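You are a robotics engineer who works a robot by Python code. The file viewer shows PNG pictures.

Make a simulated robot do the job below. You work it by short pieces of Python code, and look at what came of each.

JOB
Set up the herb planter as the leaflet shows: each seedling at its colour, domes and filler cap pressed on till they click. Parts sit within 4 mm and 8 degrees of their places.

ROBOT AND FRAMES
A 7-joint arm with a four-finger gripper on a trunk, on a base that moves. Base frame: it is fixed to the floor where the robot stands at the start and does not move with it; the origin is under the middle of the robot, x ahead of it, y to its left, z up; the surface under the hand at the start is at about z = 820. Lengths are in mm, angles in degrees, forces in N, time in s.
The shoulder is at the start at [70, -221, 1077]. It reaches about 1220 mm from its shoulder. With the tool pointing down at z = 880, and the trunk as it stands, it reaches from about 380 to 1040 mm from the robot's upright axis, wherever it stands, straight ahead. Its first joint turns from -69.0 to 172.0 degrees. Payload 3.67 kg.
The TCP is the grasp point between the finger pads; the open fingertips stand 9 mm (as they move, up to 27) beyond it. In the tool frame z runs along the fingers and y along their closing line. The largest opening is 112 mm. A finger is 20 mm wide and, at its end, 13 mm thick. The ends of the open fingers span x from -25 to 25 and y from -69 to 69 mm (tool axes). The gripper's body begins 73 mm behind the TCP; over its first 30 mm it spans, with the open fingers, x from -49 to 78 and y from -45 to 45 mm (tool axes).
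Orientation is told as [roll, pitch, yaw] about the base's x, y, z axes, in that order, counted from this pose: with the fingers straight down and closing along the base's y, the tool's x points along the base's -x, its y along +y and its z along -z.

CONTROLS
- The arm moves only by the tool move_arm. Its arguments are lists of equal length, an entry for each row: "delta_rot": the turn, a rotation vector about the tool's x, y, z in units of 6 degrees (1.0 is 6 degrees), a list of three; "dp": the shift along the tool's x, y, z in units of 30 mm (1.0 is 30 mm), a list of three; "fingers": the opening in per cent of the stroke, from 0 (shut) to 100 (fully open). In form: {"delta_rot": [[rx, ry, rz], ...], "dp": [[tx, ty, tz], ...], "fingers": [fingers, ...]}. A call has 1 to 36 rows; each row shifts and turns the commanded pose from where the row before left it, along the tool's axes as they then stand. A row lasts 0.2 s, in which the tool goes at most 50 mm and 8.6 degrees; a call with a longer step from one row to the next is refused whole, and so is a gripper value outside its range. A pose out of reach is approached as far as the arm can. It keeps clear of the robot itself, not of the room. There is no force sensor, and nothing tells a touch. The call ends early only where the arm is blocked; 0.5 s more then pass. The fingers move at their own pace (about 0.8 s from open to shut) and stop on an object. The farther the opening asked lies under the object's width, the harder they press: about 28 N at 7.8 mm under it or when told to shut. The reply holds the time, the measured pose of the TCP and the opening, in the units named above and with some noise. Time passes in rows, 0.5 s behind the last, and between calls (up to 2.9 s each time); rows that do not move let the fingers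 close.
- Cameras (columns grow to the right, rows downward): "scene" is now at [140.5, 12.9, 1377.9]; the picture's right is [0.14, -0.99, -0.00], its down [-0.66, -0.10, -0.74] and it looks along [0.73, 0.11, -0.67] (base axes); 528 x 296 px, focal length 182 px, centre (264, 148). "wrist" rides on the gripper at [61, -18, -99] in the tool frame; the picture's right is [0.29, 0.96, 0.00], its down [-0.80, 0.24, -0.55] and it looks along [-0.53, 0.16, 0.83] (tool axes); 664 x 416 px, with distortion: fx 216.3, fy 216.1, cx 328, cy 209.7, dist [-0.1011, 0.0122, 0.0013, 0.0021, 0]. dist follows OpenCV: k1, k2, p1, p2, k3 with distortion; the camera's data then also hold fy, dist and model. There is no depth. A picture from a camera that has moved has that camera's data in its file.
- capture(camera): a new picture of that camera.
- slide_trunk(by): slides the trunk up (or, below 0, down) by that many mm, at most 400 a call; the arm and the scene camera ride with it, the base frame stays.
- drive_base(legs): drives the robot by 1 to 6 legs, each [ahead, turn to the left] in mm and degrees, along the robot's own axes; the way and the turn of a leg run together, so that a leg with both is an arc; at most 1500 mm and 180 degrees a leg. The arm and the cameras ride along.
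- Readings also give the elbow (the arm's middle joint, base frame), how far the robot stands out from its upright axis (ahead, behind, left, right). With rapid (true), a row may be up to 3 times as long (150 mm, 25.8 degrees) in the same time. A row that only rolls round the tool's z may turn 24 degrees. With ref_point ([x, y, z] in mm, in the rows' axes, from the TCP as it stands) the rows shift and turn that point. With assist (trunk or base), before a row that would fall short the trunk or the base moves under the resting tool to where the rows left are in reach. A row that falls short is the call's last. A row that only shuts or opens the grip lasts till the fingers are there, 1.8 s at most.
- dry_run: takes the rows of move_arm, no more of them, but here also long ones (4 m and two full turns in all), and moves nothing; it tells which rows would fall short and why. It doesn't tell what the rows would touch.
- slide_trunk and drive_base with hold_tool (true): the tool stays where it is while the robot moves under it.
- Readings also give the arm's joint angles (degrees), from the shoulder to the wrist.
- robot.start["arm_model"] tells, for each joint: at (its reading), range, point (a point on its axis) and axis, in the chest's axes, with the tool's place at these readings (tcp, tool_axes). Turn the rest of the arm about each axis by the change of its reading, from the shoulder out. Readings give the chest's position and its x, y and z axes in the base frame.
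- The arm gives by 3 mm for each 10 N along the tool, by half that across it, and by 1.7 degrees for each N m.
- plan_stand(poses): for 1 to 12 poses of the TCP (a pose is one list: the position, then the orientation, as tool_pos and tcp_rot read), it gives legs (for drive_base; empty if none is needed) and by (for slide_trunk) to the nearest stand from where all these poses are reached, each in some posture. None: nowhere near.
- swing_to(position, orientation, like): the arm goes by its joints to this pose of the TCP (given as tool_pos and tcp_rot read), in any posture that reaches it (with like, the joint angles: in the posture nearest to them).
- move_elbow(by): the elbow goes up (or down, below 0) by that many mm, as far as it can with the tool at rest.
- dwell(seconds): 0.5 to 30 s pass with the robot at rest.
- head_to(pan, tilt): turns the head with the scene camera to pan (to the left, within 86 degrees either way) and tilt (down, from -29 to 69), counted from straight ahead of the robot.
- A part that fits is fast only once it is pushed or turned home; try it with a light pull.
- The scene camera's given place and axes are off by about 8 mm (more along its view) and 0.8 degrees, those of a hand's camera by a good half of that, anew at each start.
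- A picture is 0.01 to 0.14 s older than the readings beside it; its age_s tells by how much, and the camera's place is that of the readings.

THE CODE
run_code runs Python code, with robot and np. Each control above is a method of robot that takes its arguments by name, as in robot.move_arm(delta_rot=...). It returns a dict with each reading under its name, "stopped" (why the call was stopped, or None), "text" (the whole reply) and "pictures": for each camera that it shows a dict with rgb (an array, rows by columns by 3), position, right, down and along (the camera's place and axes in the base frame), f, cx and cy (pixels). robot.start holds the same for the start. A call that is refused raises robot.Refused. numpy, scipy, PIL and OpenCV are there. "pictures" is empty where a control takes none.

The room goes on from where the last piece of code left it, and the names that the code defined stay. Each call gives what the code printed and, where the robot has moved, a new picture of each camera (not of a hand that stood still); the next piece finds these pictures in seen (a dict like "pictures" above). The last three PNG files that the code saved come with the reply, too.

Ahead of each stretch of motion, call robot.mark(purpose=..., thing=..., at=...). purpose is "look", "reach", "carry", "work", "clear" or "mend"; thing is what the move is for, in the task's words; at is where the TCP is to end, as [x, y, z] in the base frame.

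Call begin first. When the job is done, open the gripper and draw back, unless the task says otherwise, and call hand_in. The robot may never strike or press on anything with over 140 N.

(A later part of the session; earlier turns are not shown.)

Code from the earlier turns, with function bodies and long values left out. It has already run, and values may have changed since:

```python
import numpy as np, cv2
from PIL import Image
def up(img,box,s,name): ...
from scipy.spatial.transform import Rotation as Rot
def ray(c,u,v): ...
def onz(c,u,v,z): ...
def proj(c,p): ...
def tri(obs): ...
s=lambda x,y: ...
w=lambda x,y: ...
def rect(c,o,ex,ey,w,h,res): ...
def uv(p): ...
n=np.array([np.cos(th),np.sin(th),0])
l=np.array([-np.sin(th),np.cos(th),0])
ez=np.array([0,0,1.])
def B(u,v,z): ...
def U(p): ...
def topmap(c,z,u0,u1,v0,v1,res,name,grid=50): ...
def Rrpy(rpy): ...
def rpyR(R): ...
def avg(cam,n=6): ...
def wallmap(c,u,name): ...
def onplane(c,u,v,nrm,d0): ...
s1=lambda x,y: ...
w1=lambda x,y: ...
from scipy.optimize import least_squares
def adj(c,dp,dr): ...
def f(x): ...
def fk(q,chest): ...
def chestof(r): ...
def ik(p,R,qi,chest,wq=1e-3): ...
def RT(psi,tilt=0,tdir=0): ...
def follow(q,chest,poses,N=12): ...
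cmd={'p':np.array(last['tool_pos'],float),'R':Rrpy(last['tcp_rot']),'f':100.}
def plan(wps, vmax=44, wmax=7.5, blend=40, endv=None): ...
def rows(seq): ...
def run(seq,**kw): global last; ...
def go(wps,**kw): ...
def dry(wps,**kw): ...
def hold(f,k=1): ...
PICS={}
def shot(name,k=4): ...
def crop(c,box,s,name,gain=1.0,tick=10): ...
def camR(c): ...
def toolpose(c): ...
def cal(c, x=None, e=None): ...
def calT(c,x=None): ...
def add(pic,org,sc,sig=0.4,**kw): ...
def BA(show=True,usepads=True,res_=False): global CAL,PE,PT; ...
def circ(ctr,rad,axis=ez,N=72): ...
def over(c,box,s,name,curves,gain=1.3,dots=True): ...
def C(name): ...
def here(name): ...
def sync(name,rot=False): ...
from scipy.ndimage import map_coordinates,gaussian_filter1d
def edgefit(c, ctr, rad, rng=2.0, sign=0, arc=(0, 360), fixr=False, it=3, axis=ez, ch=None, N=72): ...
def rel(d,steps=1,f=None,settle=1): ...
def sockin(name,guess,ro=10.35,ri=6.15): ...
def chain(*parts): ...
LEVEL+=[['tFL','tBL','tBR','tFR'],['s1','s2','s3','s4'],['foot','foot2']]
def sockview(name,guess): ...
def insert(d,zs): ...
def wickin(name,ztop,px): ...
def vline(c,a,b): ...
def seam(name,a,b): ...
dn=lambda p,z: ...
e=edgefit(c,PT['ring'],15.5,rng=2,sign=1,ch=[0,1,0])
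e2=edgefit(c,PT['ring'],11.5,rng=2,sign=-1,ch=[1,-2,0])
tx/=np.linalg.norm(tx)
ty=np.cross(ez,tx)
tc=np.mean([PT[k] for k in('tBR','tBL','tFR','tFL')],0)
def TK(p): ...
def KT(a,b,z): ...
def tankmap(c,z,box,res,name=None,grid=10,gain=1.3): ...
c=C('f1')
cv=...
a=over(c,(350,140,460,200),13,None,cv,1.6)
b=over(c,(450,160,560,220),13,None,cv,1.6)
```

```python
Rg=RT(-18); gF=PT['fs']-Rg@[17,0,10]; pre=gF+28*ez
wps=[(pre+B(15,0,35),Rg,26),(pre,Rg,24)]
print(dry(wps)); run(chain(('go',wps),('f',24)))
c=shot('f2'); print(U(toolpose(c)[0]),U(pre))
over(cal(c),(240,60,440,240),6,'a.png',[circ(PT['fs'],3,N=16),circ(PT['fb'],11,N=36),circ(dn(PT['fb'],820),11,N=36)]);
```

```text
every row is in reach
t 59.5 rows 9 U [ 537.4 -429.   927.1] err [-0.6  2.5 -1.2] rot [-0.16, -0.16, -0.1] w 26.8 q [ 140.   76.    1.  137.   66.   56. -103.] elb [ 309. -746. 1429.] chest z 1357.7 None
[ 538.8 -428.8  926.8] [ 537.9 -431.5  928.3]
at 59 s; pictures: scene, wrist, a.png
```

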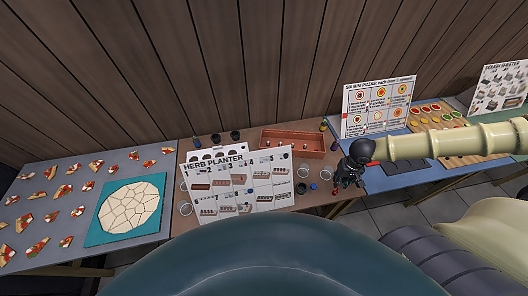

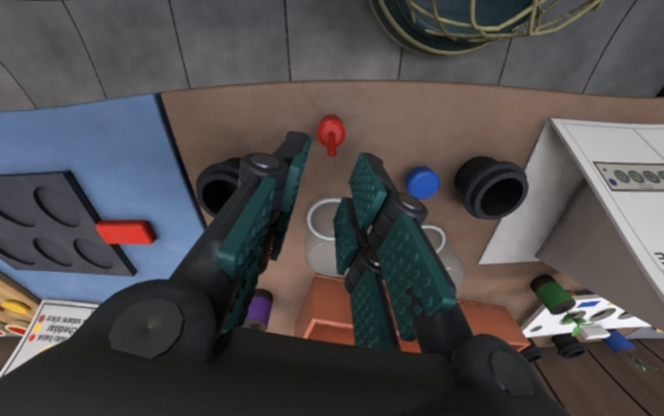

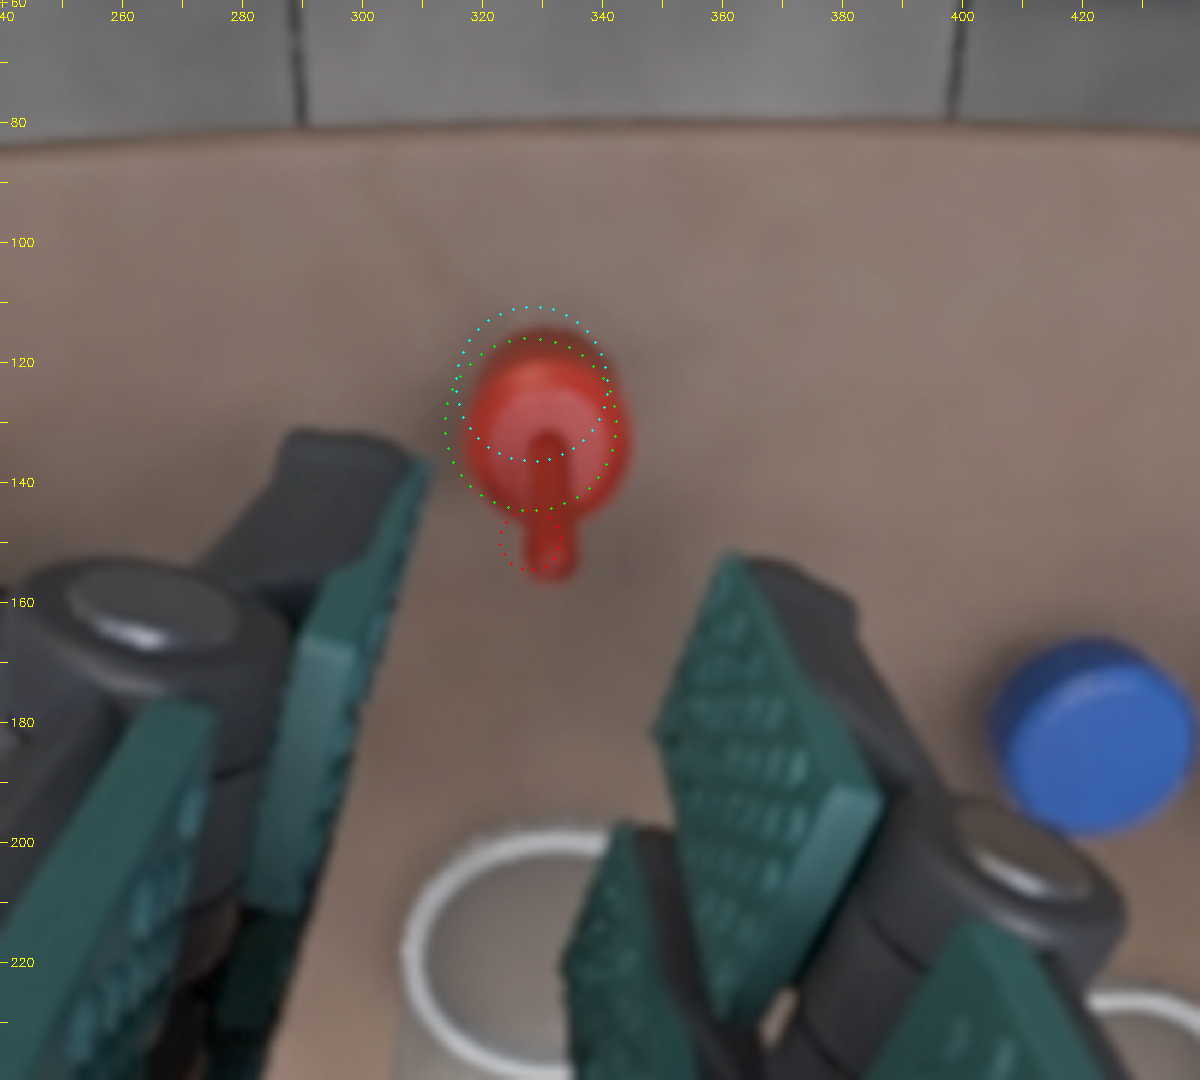

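```python
pw=onz(cal(PICS['f2']),331.4,152.3,890.3); tp,Rt=toolpose(PICS['f2']); wt=Rt.T@(pw-tp); print('stem top in tool',wt,U(pw),'body',Rt.T@(onz(cal(PICS['f2']),331,133.3,845)-tp))
d=Rt@(wt-[17,0,10])
run(chain(('go',[(cmd['p']+d,None,14)],dict(vmax=20)),('f',14),('f',0)))
c=shot('f3'); print(U(toolpose(c)[0]))
fbt=np.array([17,0,55.]); 
over(calT(c),(295,105,370,185),11,'a.png',[circ(fbt,11),circ(fbt+[0,0,25],11),circ(fbt-[0,0,45],2.7,N=16)],gain=1.5)
crop(PICS['f2'],(380,100,664,380),4,'b.png',1.5);
```

```text
stem top in tool [16.  -0.3 36.5] [ 523.5 -424.2  890.3] body [16.1 -0.3 81.8]
t 60.9 rows 5 U [ 539.4 -432.1  898.9] err [ 0.6  0.1 -3. ] rot [-0.03, -0.1, -0.1] w 6.0 q [ 133.   75.    5.  135.   64.   53. -101.] elb [ 327. -744. 1419.] chest z 1355.6 None
[ 538.5 -432.3  899.1]
at 61 s; pictures: scene, wrist, a.png, b.png
```

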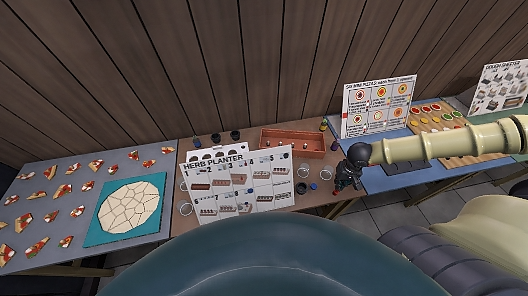

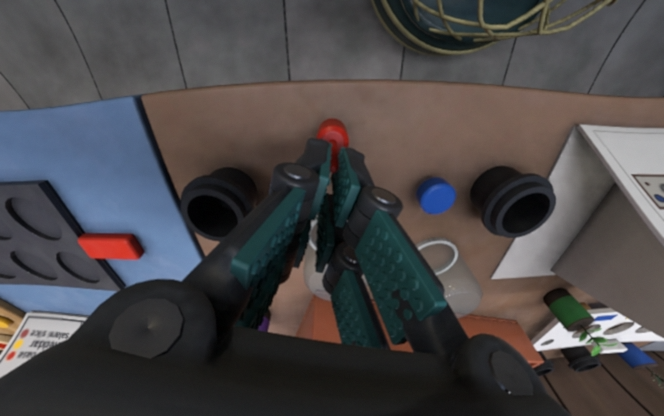

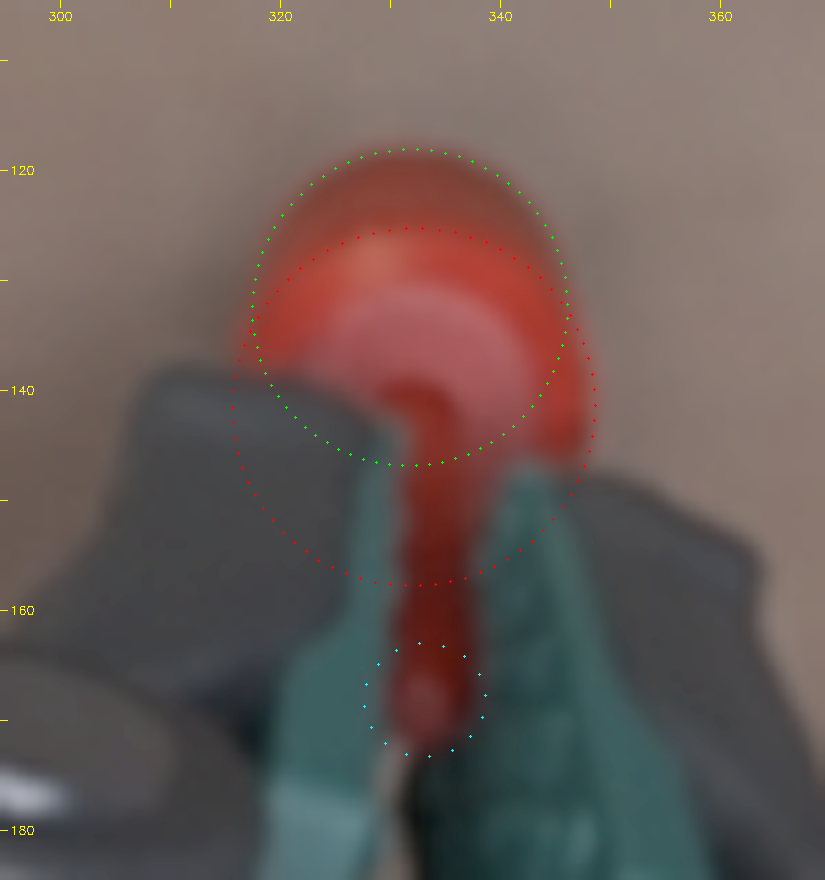

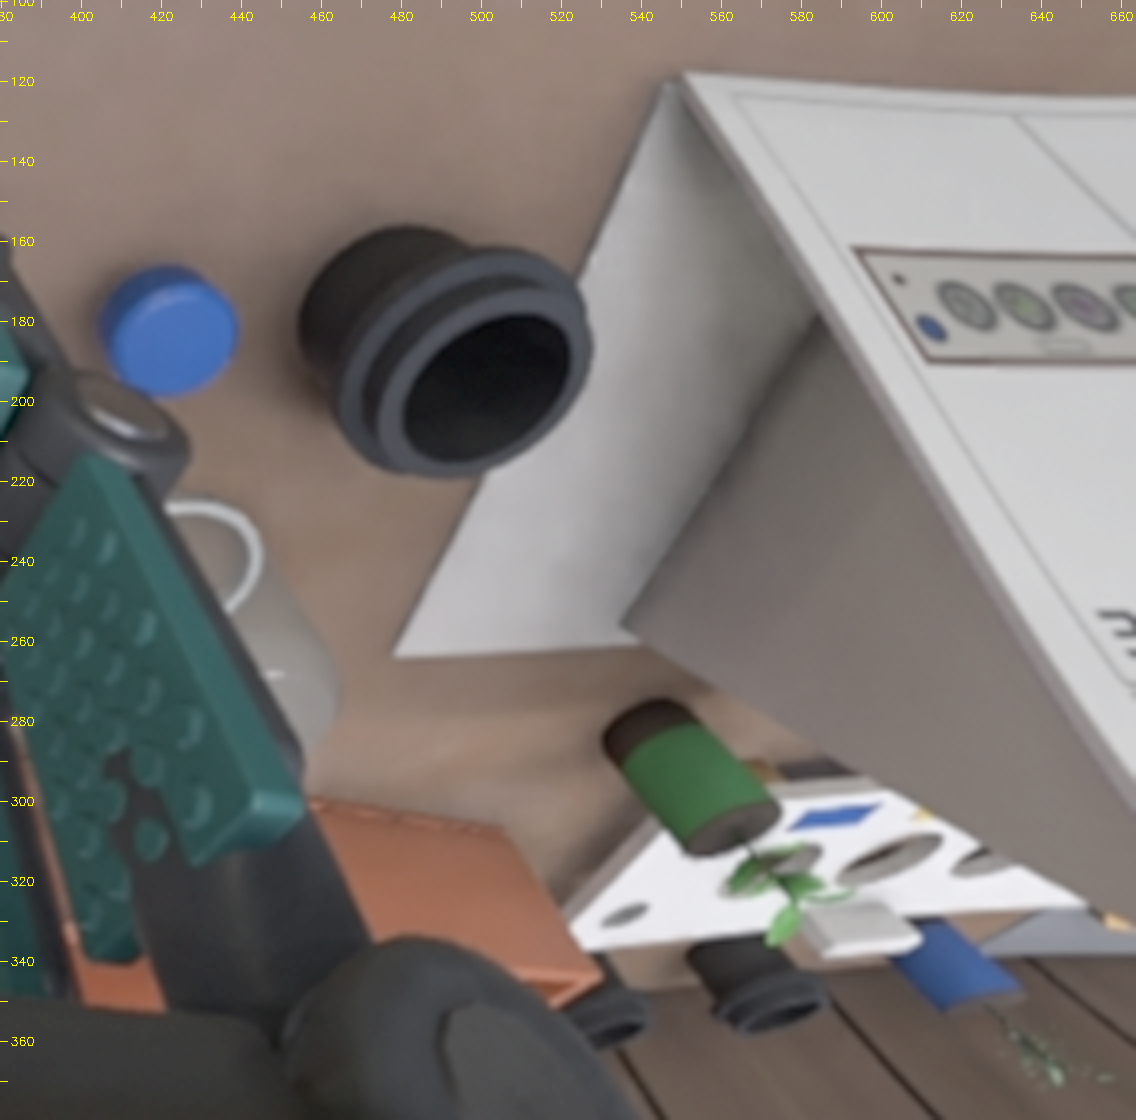

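```python
fbb=np.array([17,0,79.]); ring=B(759.8,-428.3,837)
tgt=ring+6*ez-Rg@fbb
robot.mark(purpose="carry",thing="float",at=(tgt-18*ez).tolist())
p0=cmd['p'].copy()
run(chain(('go',[(dn(p0,1000),None,None),(dn(tgt,1000),None,None),(tgt,None,None)],dict(blend=30)),('f',0)))
c=shot('f4'); print(U(toolpose(c)[0]),U(tgt))
x=over(cal(c),(295,100,370,180),10,None,[circ(ring,15.3),circ(ring,11.7)],gain=1.5)
y=over(calT(c),(295,100,370,180),10,None,[circ(fbt,11),circ(fbt+[0,0,25],11)],gain=1.5)
Image.fromarray(np.hstack([x,y])).save('a.png')
```

```text
t 63.8 rows 12 U [ 775.9 -434.   919.9] err [-0.  -0.4 -2.1] rot [-0.03, -0.1, -0.1] w 6.0 q [ 119.   51.   22.  109.   96.   42. -118.] elb [ 516. -634. 1495.] chest z 1357.6 None
[ 775.6 -434.1  920.7] [ 776.  -433.6  922. ]
at 64 s; pictures: scene, wrist, a.png
```

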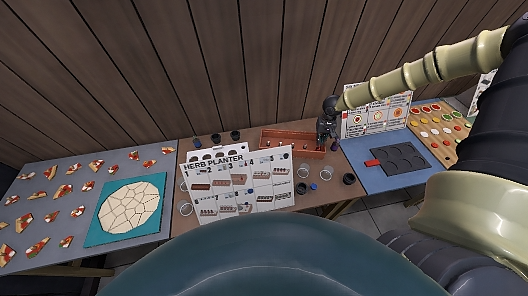

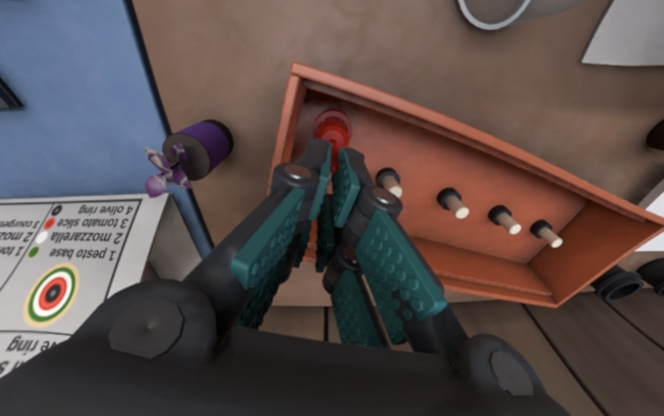

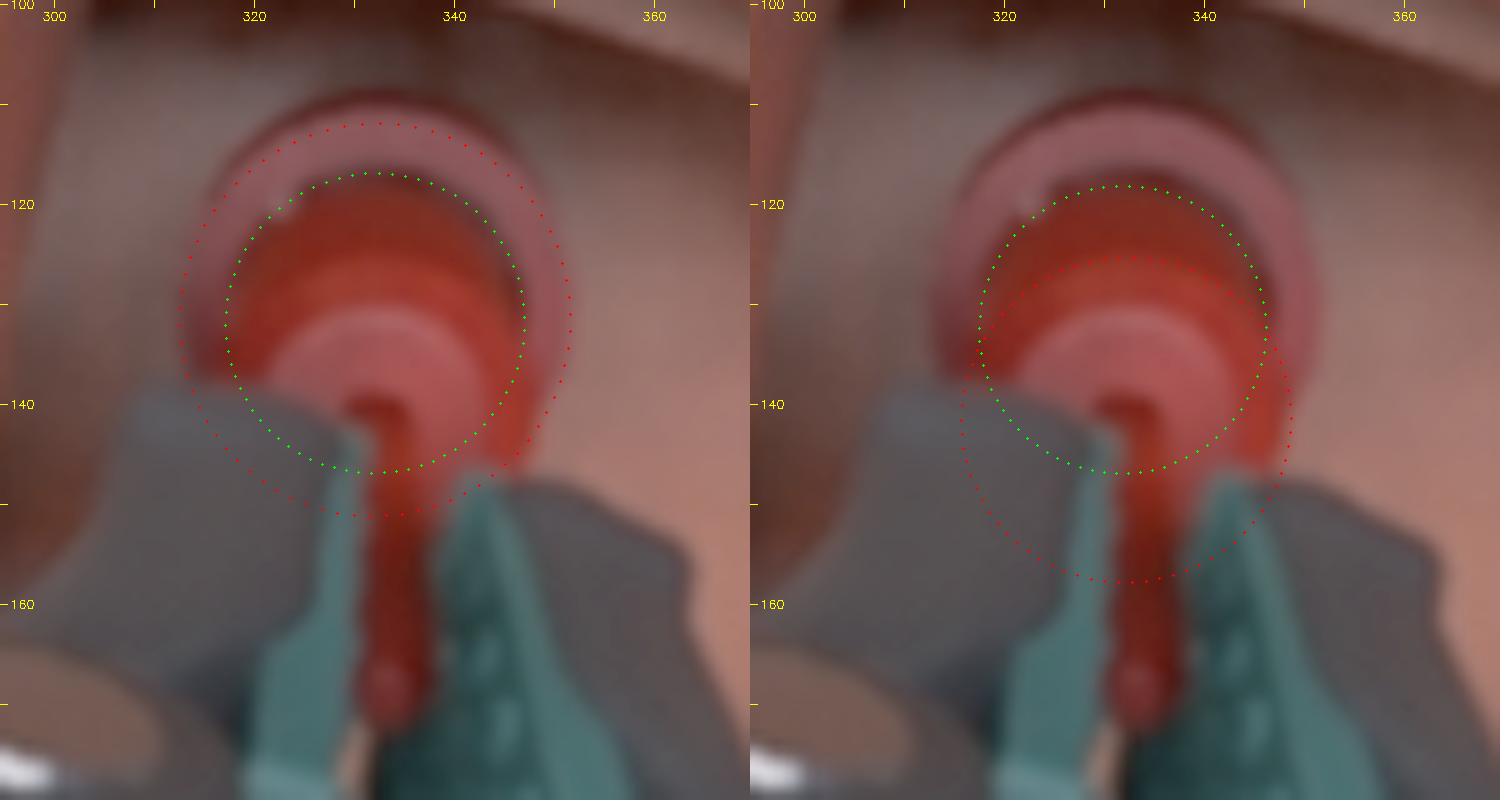

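```python
c=cal(PICS['f4']);tp,Rt=toolpose(PICS['f4'])
e=edgefit(c,ring,15.6,rng=1.6,sign=-1,ch=[0,0,1],arc=(100,230),fixr=True); ri=Rt.T@(e[0]-tp); print(ri,Rt.T@(ring-tp))
d=np.clip(ri[:2]-fbb[:2],-.7,.7)
robot.mark(purpose="work",thing="float into its ring",at=(cmd['p']-17.5*ez).tolist())
run(insert(d,(2,5,9,13,16,17.5)))
c=shot('f5'); print(U(toolpose(c)[0]))
over(calT(c),(295,100,370,180),10,'a.png',[circ(fbt,11),circ(fbt+[0,0,25],11)],gain=1.5);
```

```text
[17.3  0.3 83.7] [16.7  0.4 83.7]
t 65.2 rows 6 U [ 775.8 -432.4  905.3] err [-0.   0.8  0.8] rot [0.28, 0.22, -0.0] w 6.0 q [ 117.   50.   22.  108.   96.   41. -118.] elb [ 524. -631. 1484.] chest z 1356.8 None
[ 774.7 -434.2  906.2]
at 65 s; pictures: scene, wrist, a.png
```

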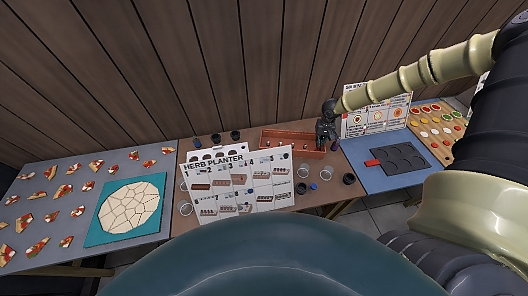

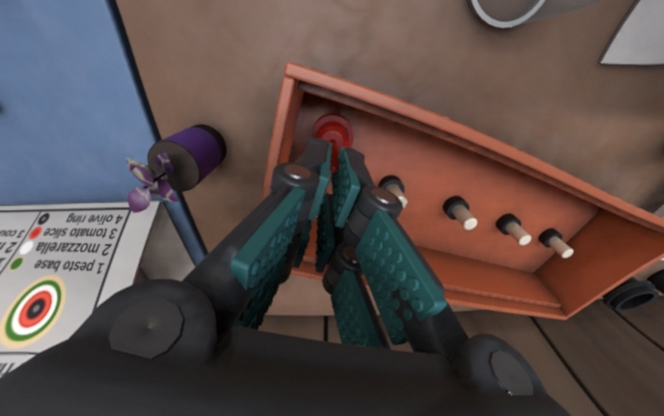

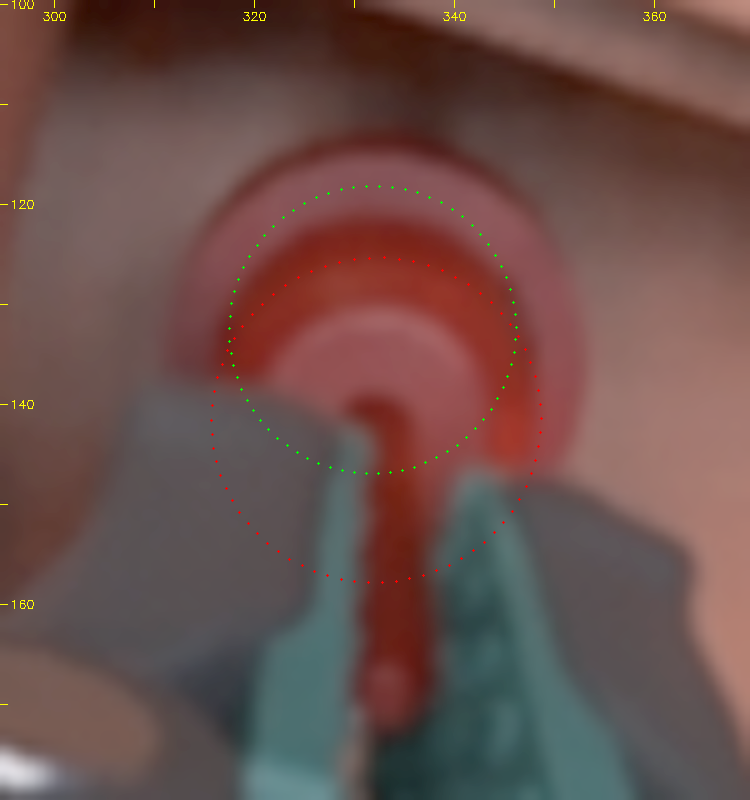

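```python
a=crop(PICS['c1'],(540,50,664,200),6,None,1.0);b=crop(PICS['b1'],(540,100,664,250),6,None,1.0)
Image.fromarray(np.hstack([a,b])).save('a.png')
topmap(C('c1') if 'c1' in PE else cal(PICS['c1']),839.3,770,940,-90,130,.2,'b.png',10)
crop(PICS['f3'],(520,280,664,400),8,'c.png',1.0);
```

```text
at 65 s; pictures: a.png, b.png, c.png
```

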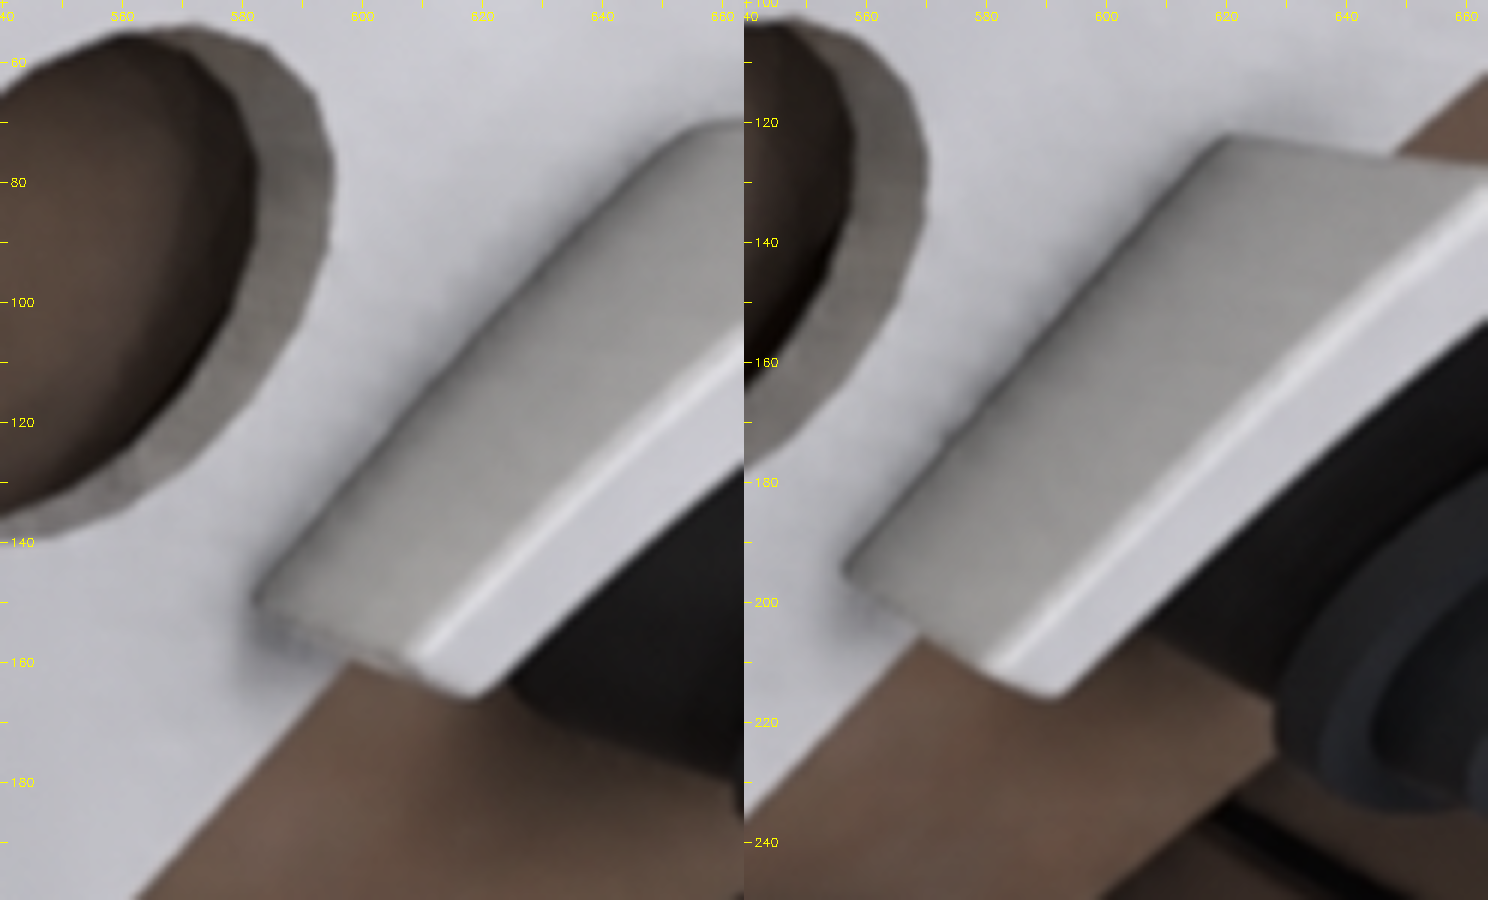

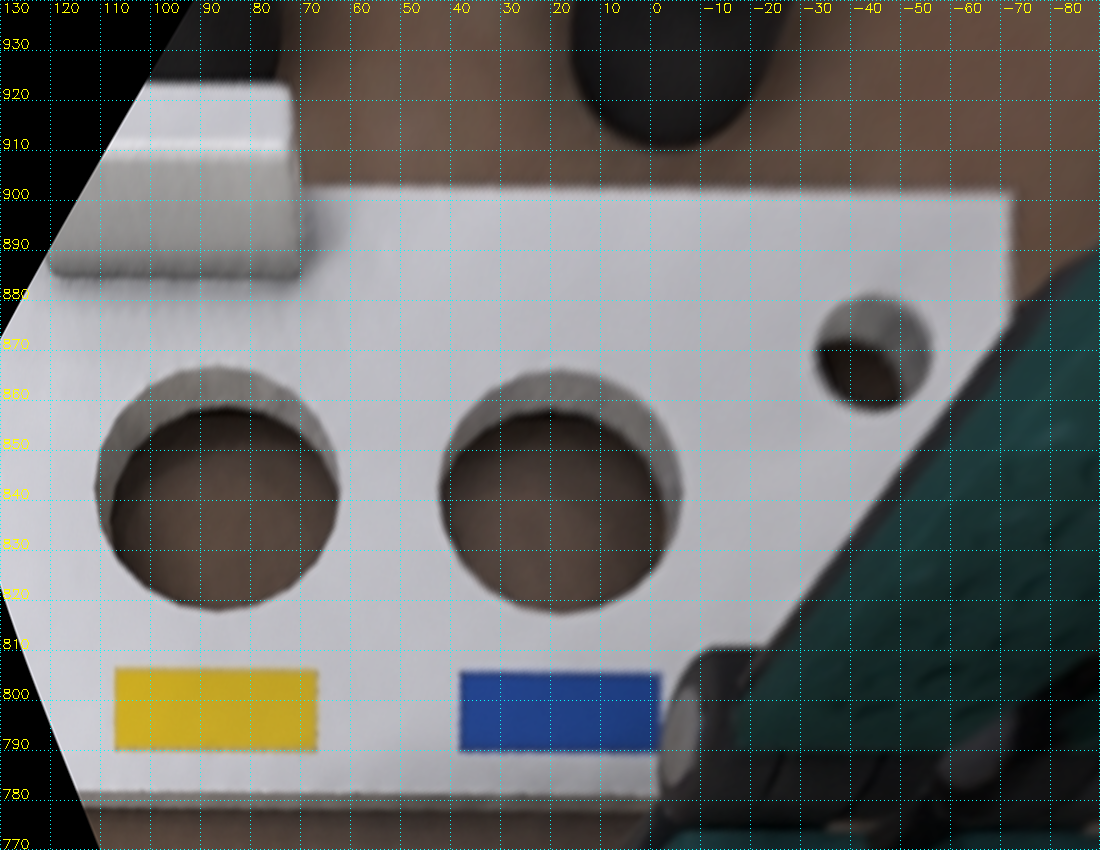

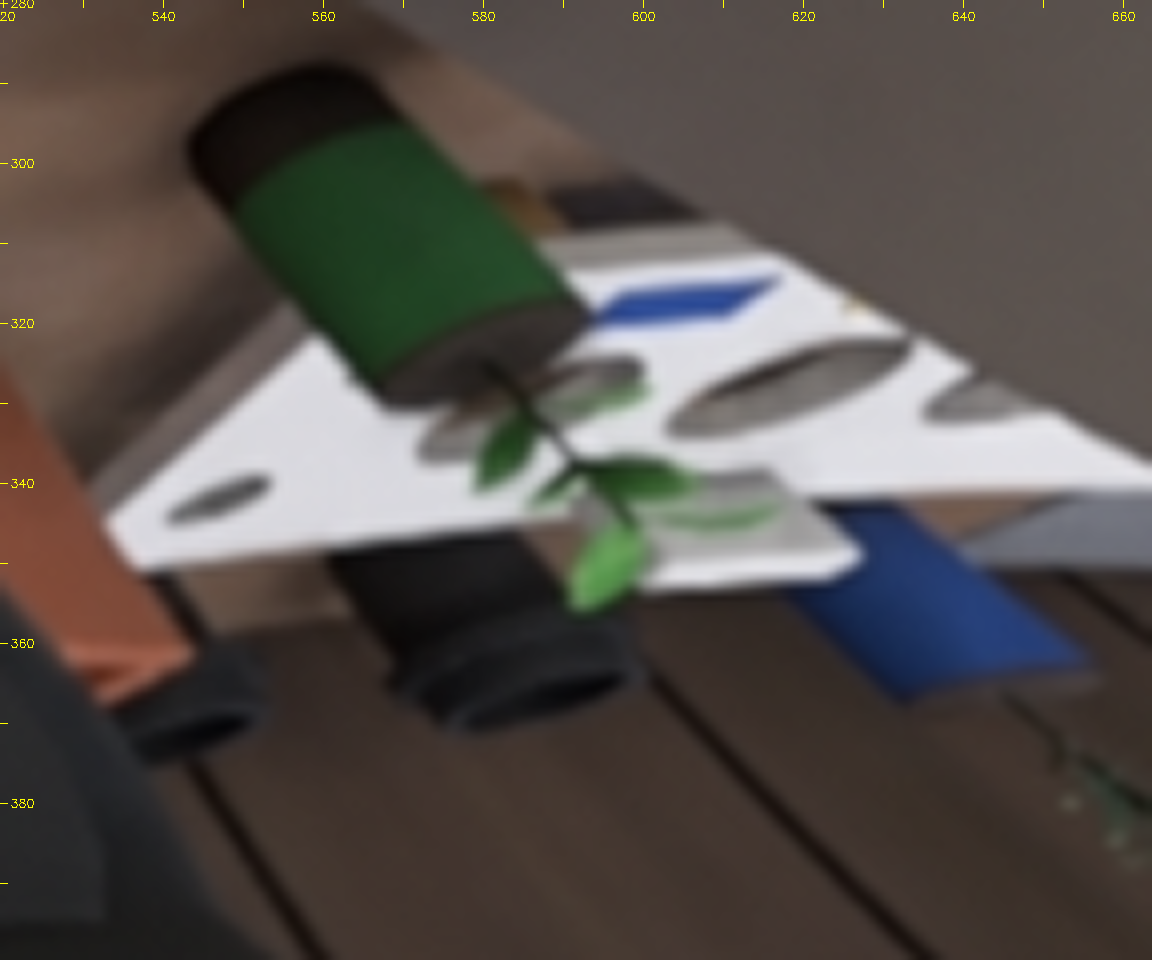

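```python
robot.mark(purpose="clear",thing="float",at=(cmd['p']+50*ez).tolist())
run(chain(('f',14)))
Rg=RT(-90.3); gH=B(890.3,95,867.7); pre=gH+30*ez
robot.mark(purpose="reach",thing="deck",at=gH.tolist())
p0=cmd['p'].copy()
wps=[(dn(p0,975),None,None),(B(850,-130,980),RT(-62),22),(dn(gH,965),Rg,22),(pre,Rg,22)]
print(dry(wps)); run(chain(('go',wps),('f',22)))
c=shot('h1',6); print(U(toolpose(c)[0]),U(pre))
def box2(p0,p1,N=30): return np.linspace(p0,p1,N)
def rectc(f,a0,a1,b0,b1,z,N=30): return np.vstack([box2(f(*p,z),f(*q,z),N) for p,q in [((a0,b0),(a1,b0)),((a1,b0),(a1,b1)),((a1,b1),(a0,b1)),((a0,b1),(a0,b0))]])
over(cal(c),(130,0,530,340),4,'a.png',[rectc(B,885,895.5,70,120,858.7)],gain=1.0);
```

```text
t 65.8 rows 1 U [ 775.  -432.8  904.3] err [-0.8  0.4 -0.2] rot [0.38, 0.19, -0.0] w 15.8 q [ 117.   50.   22.  108.   96.   41. -118.] elb [ 524. -631. 1482.] chest z 1356.6 None
every row is in reach
t 69.9 rows 18 U [889.6  98.8 897.4] err [-0.7  3.8 -0.3] rot [0.0, 0.2, 0.0] w 23.9 q [104.  -2.  39.  82. 120.  44. -25.] elb [ 713. -201. 1451.] chest z 1356.4 None
[889.7  97.1 898.2] [890.3  95.  897.7]
at 70 s; pictures: scene, wrist, a.png
```

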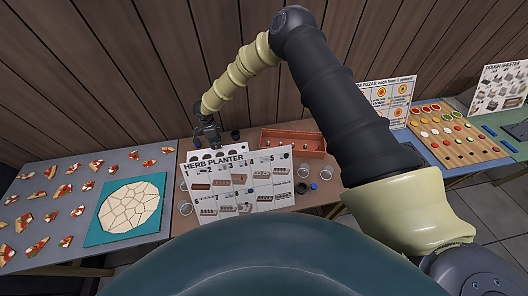

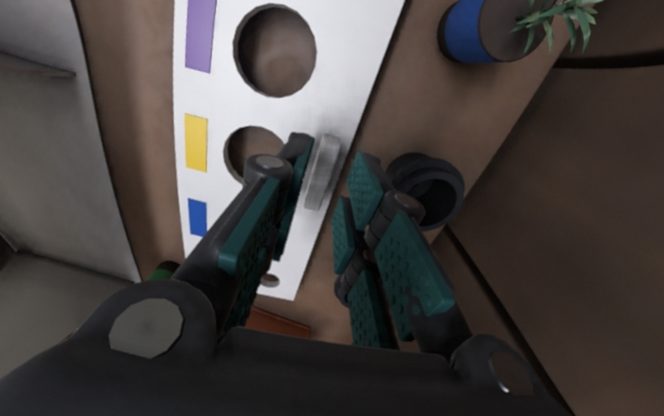

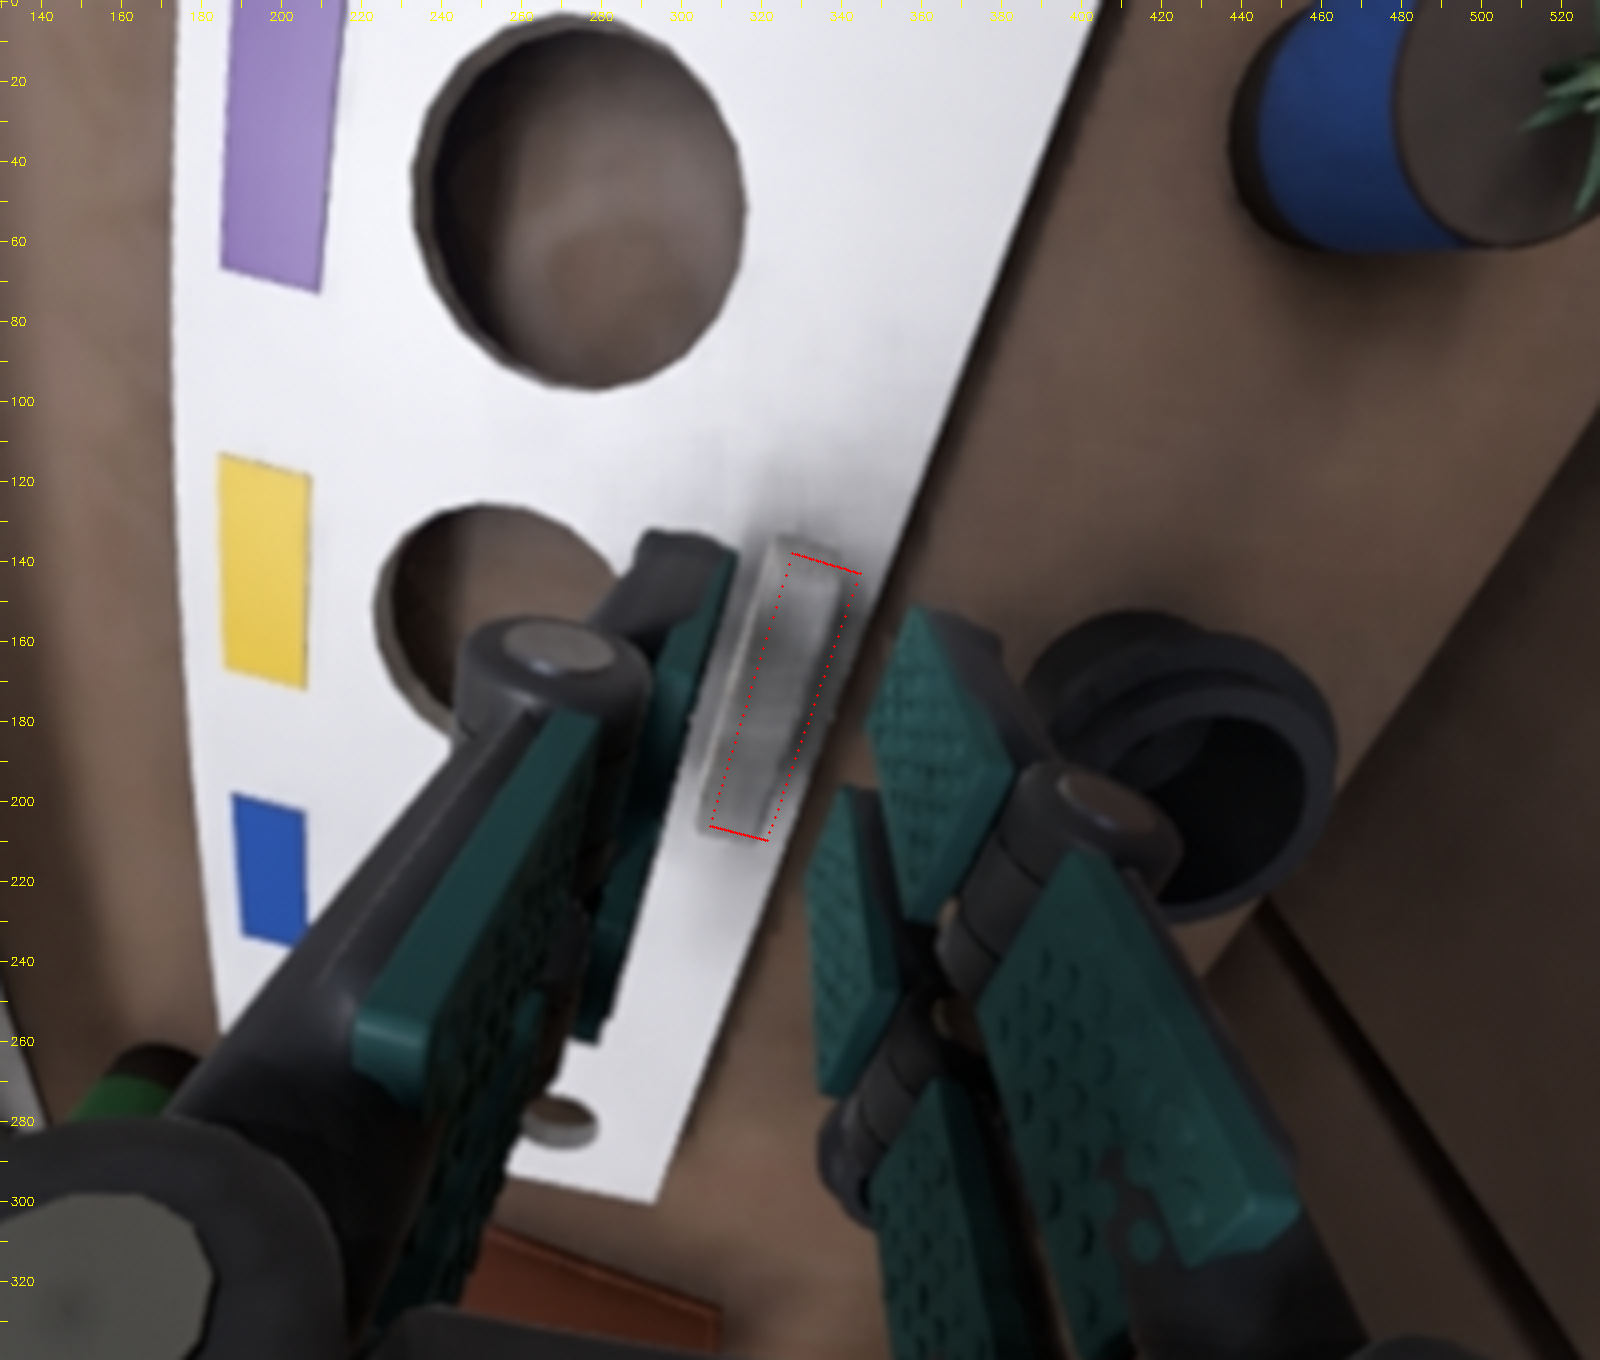

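```python
def ztip(w): return np.interp(w,[0,12,27,39,70,112],[26,25.9,25.8,25.2,21,8.6])
def gmask(c,w=None,grow=3):
    w=c.get('w',112.3) if w is None else w; ct=calT(c); zt=ztip(w); m=np.zeros((416,664),np.uint8)
    def hull(P_): cv2.fillConvexPoly(m,cv2.convexHull(np.clip(proj(ct,P_),-300,1000).astype(np.int32)),1)
    t=np.linspace(0,2*np.pi,12,endpoint=False)
    for s_ in(1,-1):
        for x0,x1 in((5,25),(-25,-5)):
            hull([(x,s_*y,z) for x in(x0,x1) for y in(w/2,w/2+14) for z in(zt,zt-45)])
        kn=[(x,s_*(w/2+12+9*np.cos(a)),zt-49+9*np.sin(a)) for x in(-27,27) for a in t]
        hull(kn+[(x,s_*(22+12*np.cos(a)),-68+6*np.sin(a)) for x in(-26,26) for a in t])
    cv2.fillPoly(m,[np.array([(0,376),(65,338),(85,303),(130,277),(170,277),(205,298),(220,326),(236,324),(450,351),(462,338),(490,331),(530,358),(545,390),(574,416),(0,416)])],1)
    return cv2.dilate(m,np.ones((2*grow+1,)*2,np.uint8))>0
def findedges(c,X,T,Nw,rng=3.5,mask=None,ch=(1,1,1),sign=-1,minc=8):
    # X points, T tangents, Nw outward normals (3D); returns index, edge px, image normal, contrast sign: -1 darker outward
    q=proj(c,X);qt=proj(c,X+T*.5)-q;qn=proj(c,X+Nw*.5)-q
    nn=np.c_[-qt[:,1],qt[:,0]];nn/=np.linalg.norm(nn,axis=1)[:,None]+1e-9;nn*=np.sign((nn*qn).sum(1))[:,None]
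    d=X-c['position'];ca=d@c['along']/np.linalg.norm(d,axis=1)
    ok=(q[:,0]>5)&(q[:,0]<658)&(q[:,1]>5)&(q[:,1]<410)&(ca>.4)
    if mask is not None: ok&=~mask[np.clip(q[:,1],0,415).astype(int),np.clip(q[:,0],0,663).astype(int)]
    g=(c['rgb'].astype(float)@np.array(ch,float))/np.abs(ch).sum(); rr=np.arange(-rng,rng+.01,.125); idx=np.where(ok)[0]
    if len(idx)==0: return idx,np.zeros((0,2)),np.zeros((0,2))
    V=0
    for k in(-1,0,1):
        pp=q[idx,None,:]+rr[None,:,None]*nn[idx,None,:]+k*np.c_[-nn[idx,1],nn[idx,0]][:,None,:]
        V=V+map_coordinates(g,[pp[...,1],pp[...,0]],order=3,mode='nearest')/3
    G=np.gradient(gaussian_filter1d(V,3,axis=1),axis=1)*8; G=np.abs(G) if sign==0 else sign*G
    j=G.argmax(1);good=(j>1)&(j<len(rr)-2)&(G.max(1)>minc)
    return idx[good],(q[idx]+rr[j][:,None]*nn[idx])[good],nn[idx][good]
# model curves in an object's own frame: points, tangents, outward normals
def mline(p0,p1,nrm,N): 
    X=np.linspace(p0,p1,N+2)[1:-1];T=np.array(p1,float)-p0;T/=np.linalg.norm(T);return X,np.tile(T,(N,1)),np.tile(np.array(nrm,float),(N,1))
def mcirc(c_,r_,N,arc=(0,360)):
    t=np.radians(np.linspace(*arc,N,endpoint=False));D=np.c_[np.cos(t),np.sin(t),0*t];return np.array(c_)+r_*D,np.c_[-np.sin(t),np.cos(t),0*t],D
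def mrect(a0,a1,b0,b1,z,Na,Nb): return [mline((a0,b0,z),(a1,b0,z),(0,-1,0),Na),mline((a1,b0,z),(a1,b1,z),(1,0,0),Nb),mline((a1,b1,z),(a0,b1,z),(0,1,0),Na),mline((a0,b1,z),(a0,b0,z),(-1,0,0),Nb)]
def deckmodel(d):
    Lh,Wh,h0,pit,rh,lb,la,lw,fa,fb_,fr_,sb,sr=d; out=[(m,-1) for m in mrect(-Lh,Lh,-Wh,Wh,0,60,24)]
    for k in range(4):
        out.append((mcirc((h0+k*pit,0,0),rh,32),1)); out+=[(m,1) for m in mrect(h0+k*pit-la,h0+k*pit+la,lb-lw,lb+lw,0,6,3)]
    out+=[(mcirc((fa,fb_,0),fr_,16),1),(mcirc((fa,sb,0),sr,10),1)]
    return [np.vstack([o[0][i] for o in out]) for i in range(3)]+[np.concatenate([[o[1]]*len(o[0][0]) for o in out])]
def opose(x):
    # u,v,z,yaw,(tilt about a, about b): a points to -v, b to +u at yaw 0
    M=Rot.from_rotvec(ez*np.radians(x[3])).as_matrix()@np.c_[-l,n,ez]
    if len(x)>4: M=M@Rot.from_rotvec(np.radians([x[4],x[5],0])).as_matrix()
    return B(*x[:3]),M
DD=np.array([165.8,60.6,-129,68.2,24.4,-44.3,20,8,138.2,28,12,-28.5,6.]); DP=np.array([842.5,93.3,839.3,-0.3])
dpics=['a1','a2','a3','c1','c2','b1','h1']
def deckedges(c,x,d,rng=3.5):
    X,T,Nw,sg=deckmodel(d);o,M=opose(x);m=gmask(c);I=[];Q=[];NN=[]
    for s_ in(-1,1):
        ii=np.where(sg==s_)[0];i,q,nn=findedges(c,X[ii]@M.T+o,T[ii]@M.T,Nw[ii]@M.T,rng,m,(0,0,1),s_,8);I.append(ii[i]);Q.append(q);NN.append(nn*-s_)
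    return np.concatenate(I),np.vstack(Q),np.vstack(NN)
EE={k:PE.get(k,np.zeros(6)) for k in dpics}
for it,rg in enumerate((6,3,2)):
    ED={k:deckedges(cal(PICS[k],e=EE[k]),DP,DD,rg) for k in dpics}
    def f(x):
        X=deckmodel(x[4:17])[0];o,M=opose(x[:4]);X=X@M.T+o;E=x[18:].reshape(-1,6)
        return np.concatenate([(((ED[k][1]-proj(cal(PICS[k],e=E[i]),X[ED[k][0]]))*ED[k][2]).sum(1)-x[17])/.4 for i,k in enumerate(dpics)]+[(E/[.8,.8,.8,.12,.12,.12]).ravel()*2])
    o=least_squares(f,np.r_[DP,DD,0,np.concatenate([EE[k] for k in dpics])],loss='cauchy');DP=o.x[:4];DD=o.x[4:17];EE=dict(zip(dpics,o.x[18:].reshape(-1,6)))
    print(DP.round(2).tolist(),DD.round(2).tolist(),'bias',o.x[17].round(2),'med',np.median(np.abs(o.fun))*.4,[len(ED[k][0]) for k in dpics])
for k in dpics: print(k,EE[k].round(2).tolist())
im=PICS['h1']['rgb'].copy();im[gmask(PICS['h1'])]//=2
im=cv2.resize(im,None,fx=2.4,fy=2.4)
for q in ED['h1'][1]: cv2.circle(im,tuple(((q+.5)*2.4).astype(int).tolist()),2,(255,0,0),-1)
Image.fromarray(im).save('a.png')
```

```text
[842.0, 94.2, 840.56, -0.29] [164.77, 59.89, -127.83, 68.03, 24.36, -43.85, 20.18, 8.31, 138.02, 28.2, 11.66, -28.12, 6.14] bias 0.35 med 0.09196496497838424 [268, 154, 132, 150, 144, 117, 147]
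[842.03, 94.31, 840.52, -0.3] [164.68, 59.9, -127.71, 68.03, 24.4, -43.86, 20.19, 8.33, 138.08, 28.19, 11.71, -28.08, 6.2] bias 0.38 med 0.09549860732510335 [270, 153, 131, 150, 144, 119, 144]
[842.02, 94.28, 840.5, -0.3] [164.71, 59.9, -127.75, 68.03, 24.4, -43.86, 20.19, 8.33, 138.08, 28.21, 11.72, -28.08, 6.25] bias 0.38 med 0.11835060720846738 [270, 154, 131, 150, 144, 119, 144]
a1 [1.38, -0.14, 0.02, -0.05, -0.02, -0.0]
a2 [-0.03, 1.55, 0.31, -0.09, -0.03, 0.07]
a3 [-0.08, -1.0, 0.29, -0.04, -0.04, -0.07]
c1 [0.84, 0.08, 0.02, -0.19, -0.11, 0.03]
c2 [-0.22, 0.21, -0.54, -0.12, -0.1, -0.0]
b1 [-0.82, -1.15, -1.04, -0.01, -0.07, -0.0]
h1 [0.22, 0.05, -1.54, -0.28, 0.01, -0.01]
at 70 s; pictures: a.png
```

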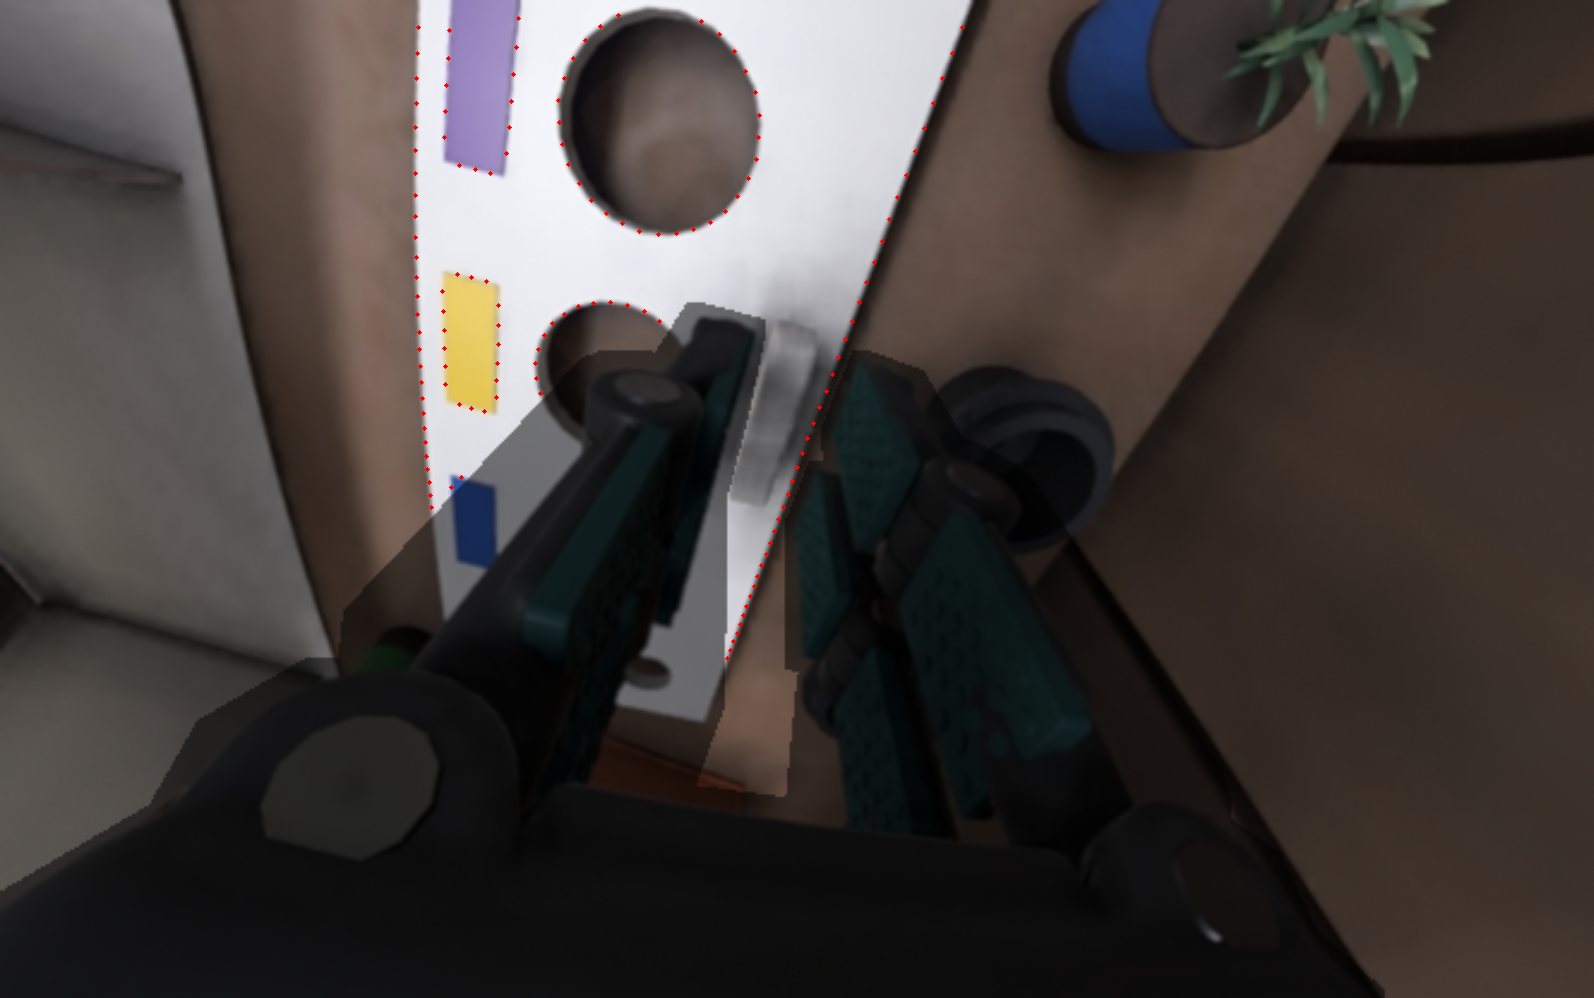

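```python
c=cal(PICS['h1'],e=EE['h1']);tp,Rt=toolpose(PICS['h1']);tp=tp+EE['h1'][:3];Rt=Rot.from_rotvec(np.radians(EE['h1'][3:])).as_matrix()@Rt
ph=onz(c,322.4,172.1,859.8);print('handle',U(ph),'tool',U(tp),Rt.T@(ph-tp))
hv=B(U(ph)[0],94.3,840.5+2+26)
d=hv-tp;print(U(d))
run(chain(('go',[(cmd['p']+d,None,20)],dict(vmax=20)),('f',20),('f',0)))
c=shot('h2',6); print(U(toolpose(c)[0]))
crop(c,(130,0,530,340),4,'a.png',1.0);
```

```text
handle [888.1  98.9 859.8] tool [889.9  97.  896.6] [ 2.  -1.8 36.8]
[ -1.9  -2.7 -28.1]
t 71.3 rows 5 U [886.3  94.1 870.3] err [-2.1  1.8  0.7] rot [0.1, 0.2, 0.1] w 12.1 q [102.  -3.  37.  81. 119.  42. -25.] elb [ 718. -197. 1435.] chest z 1357.1 None
[887.2  92.7 870.2]
at 71 s; pictures: scene, wrist, a.png
```

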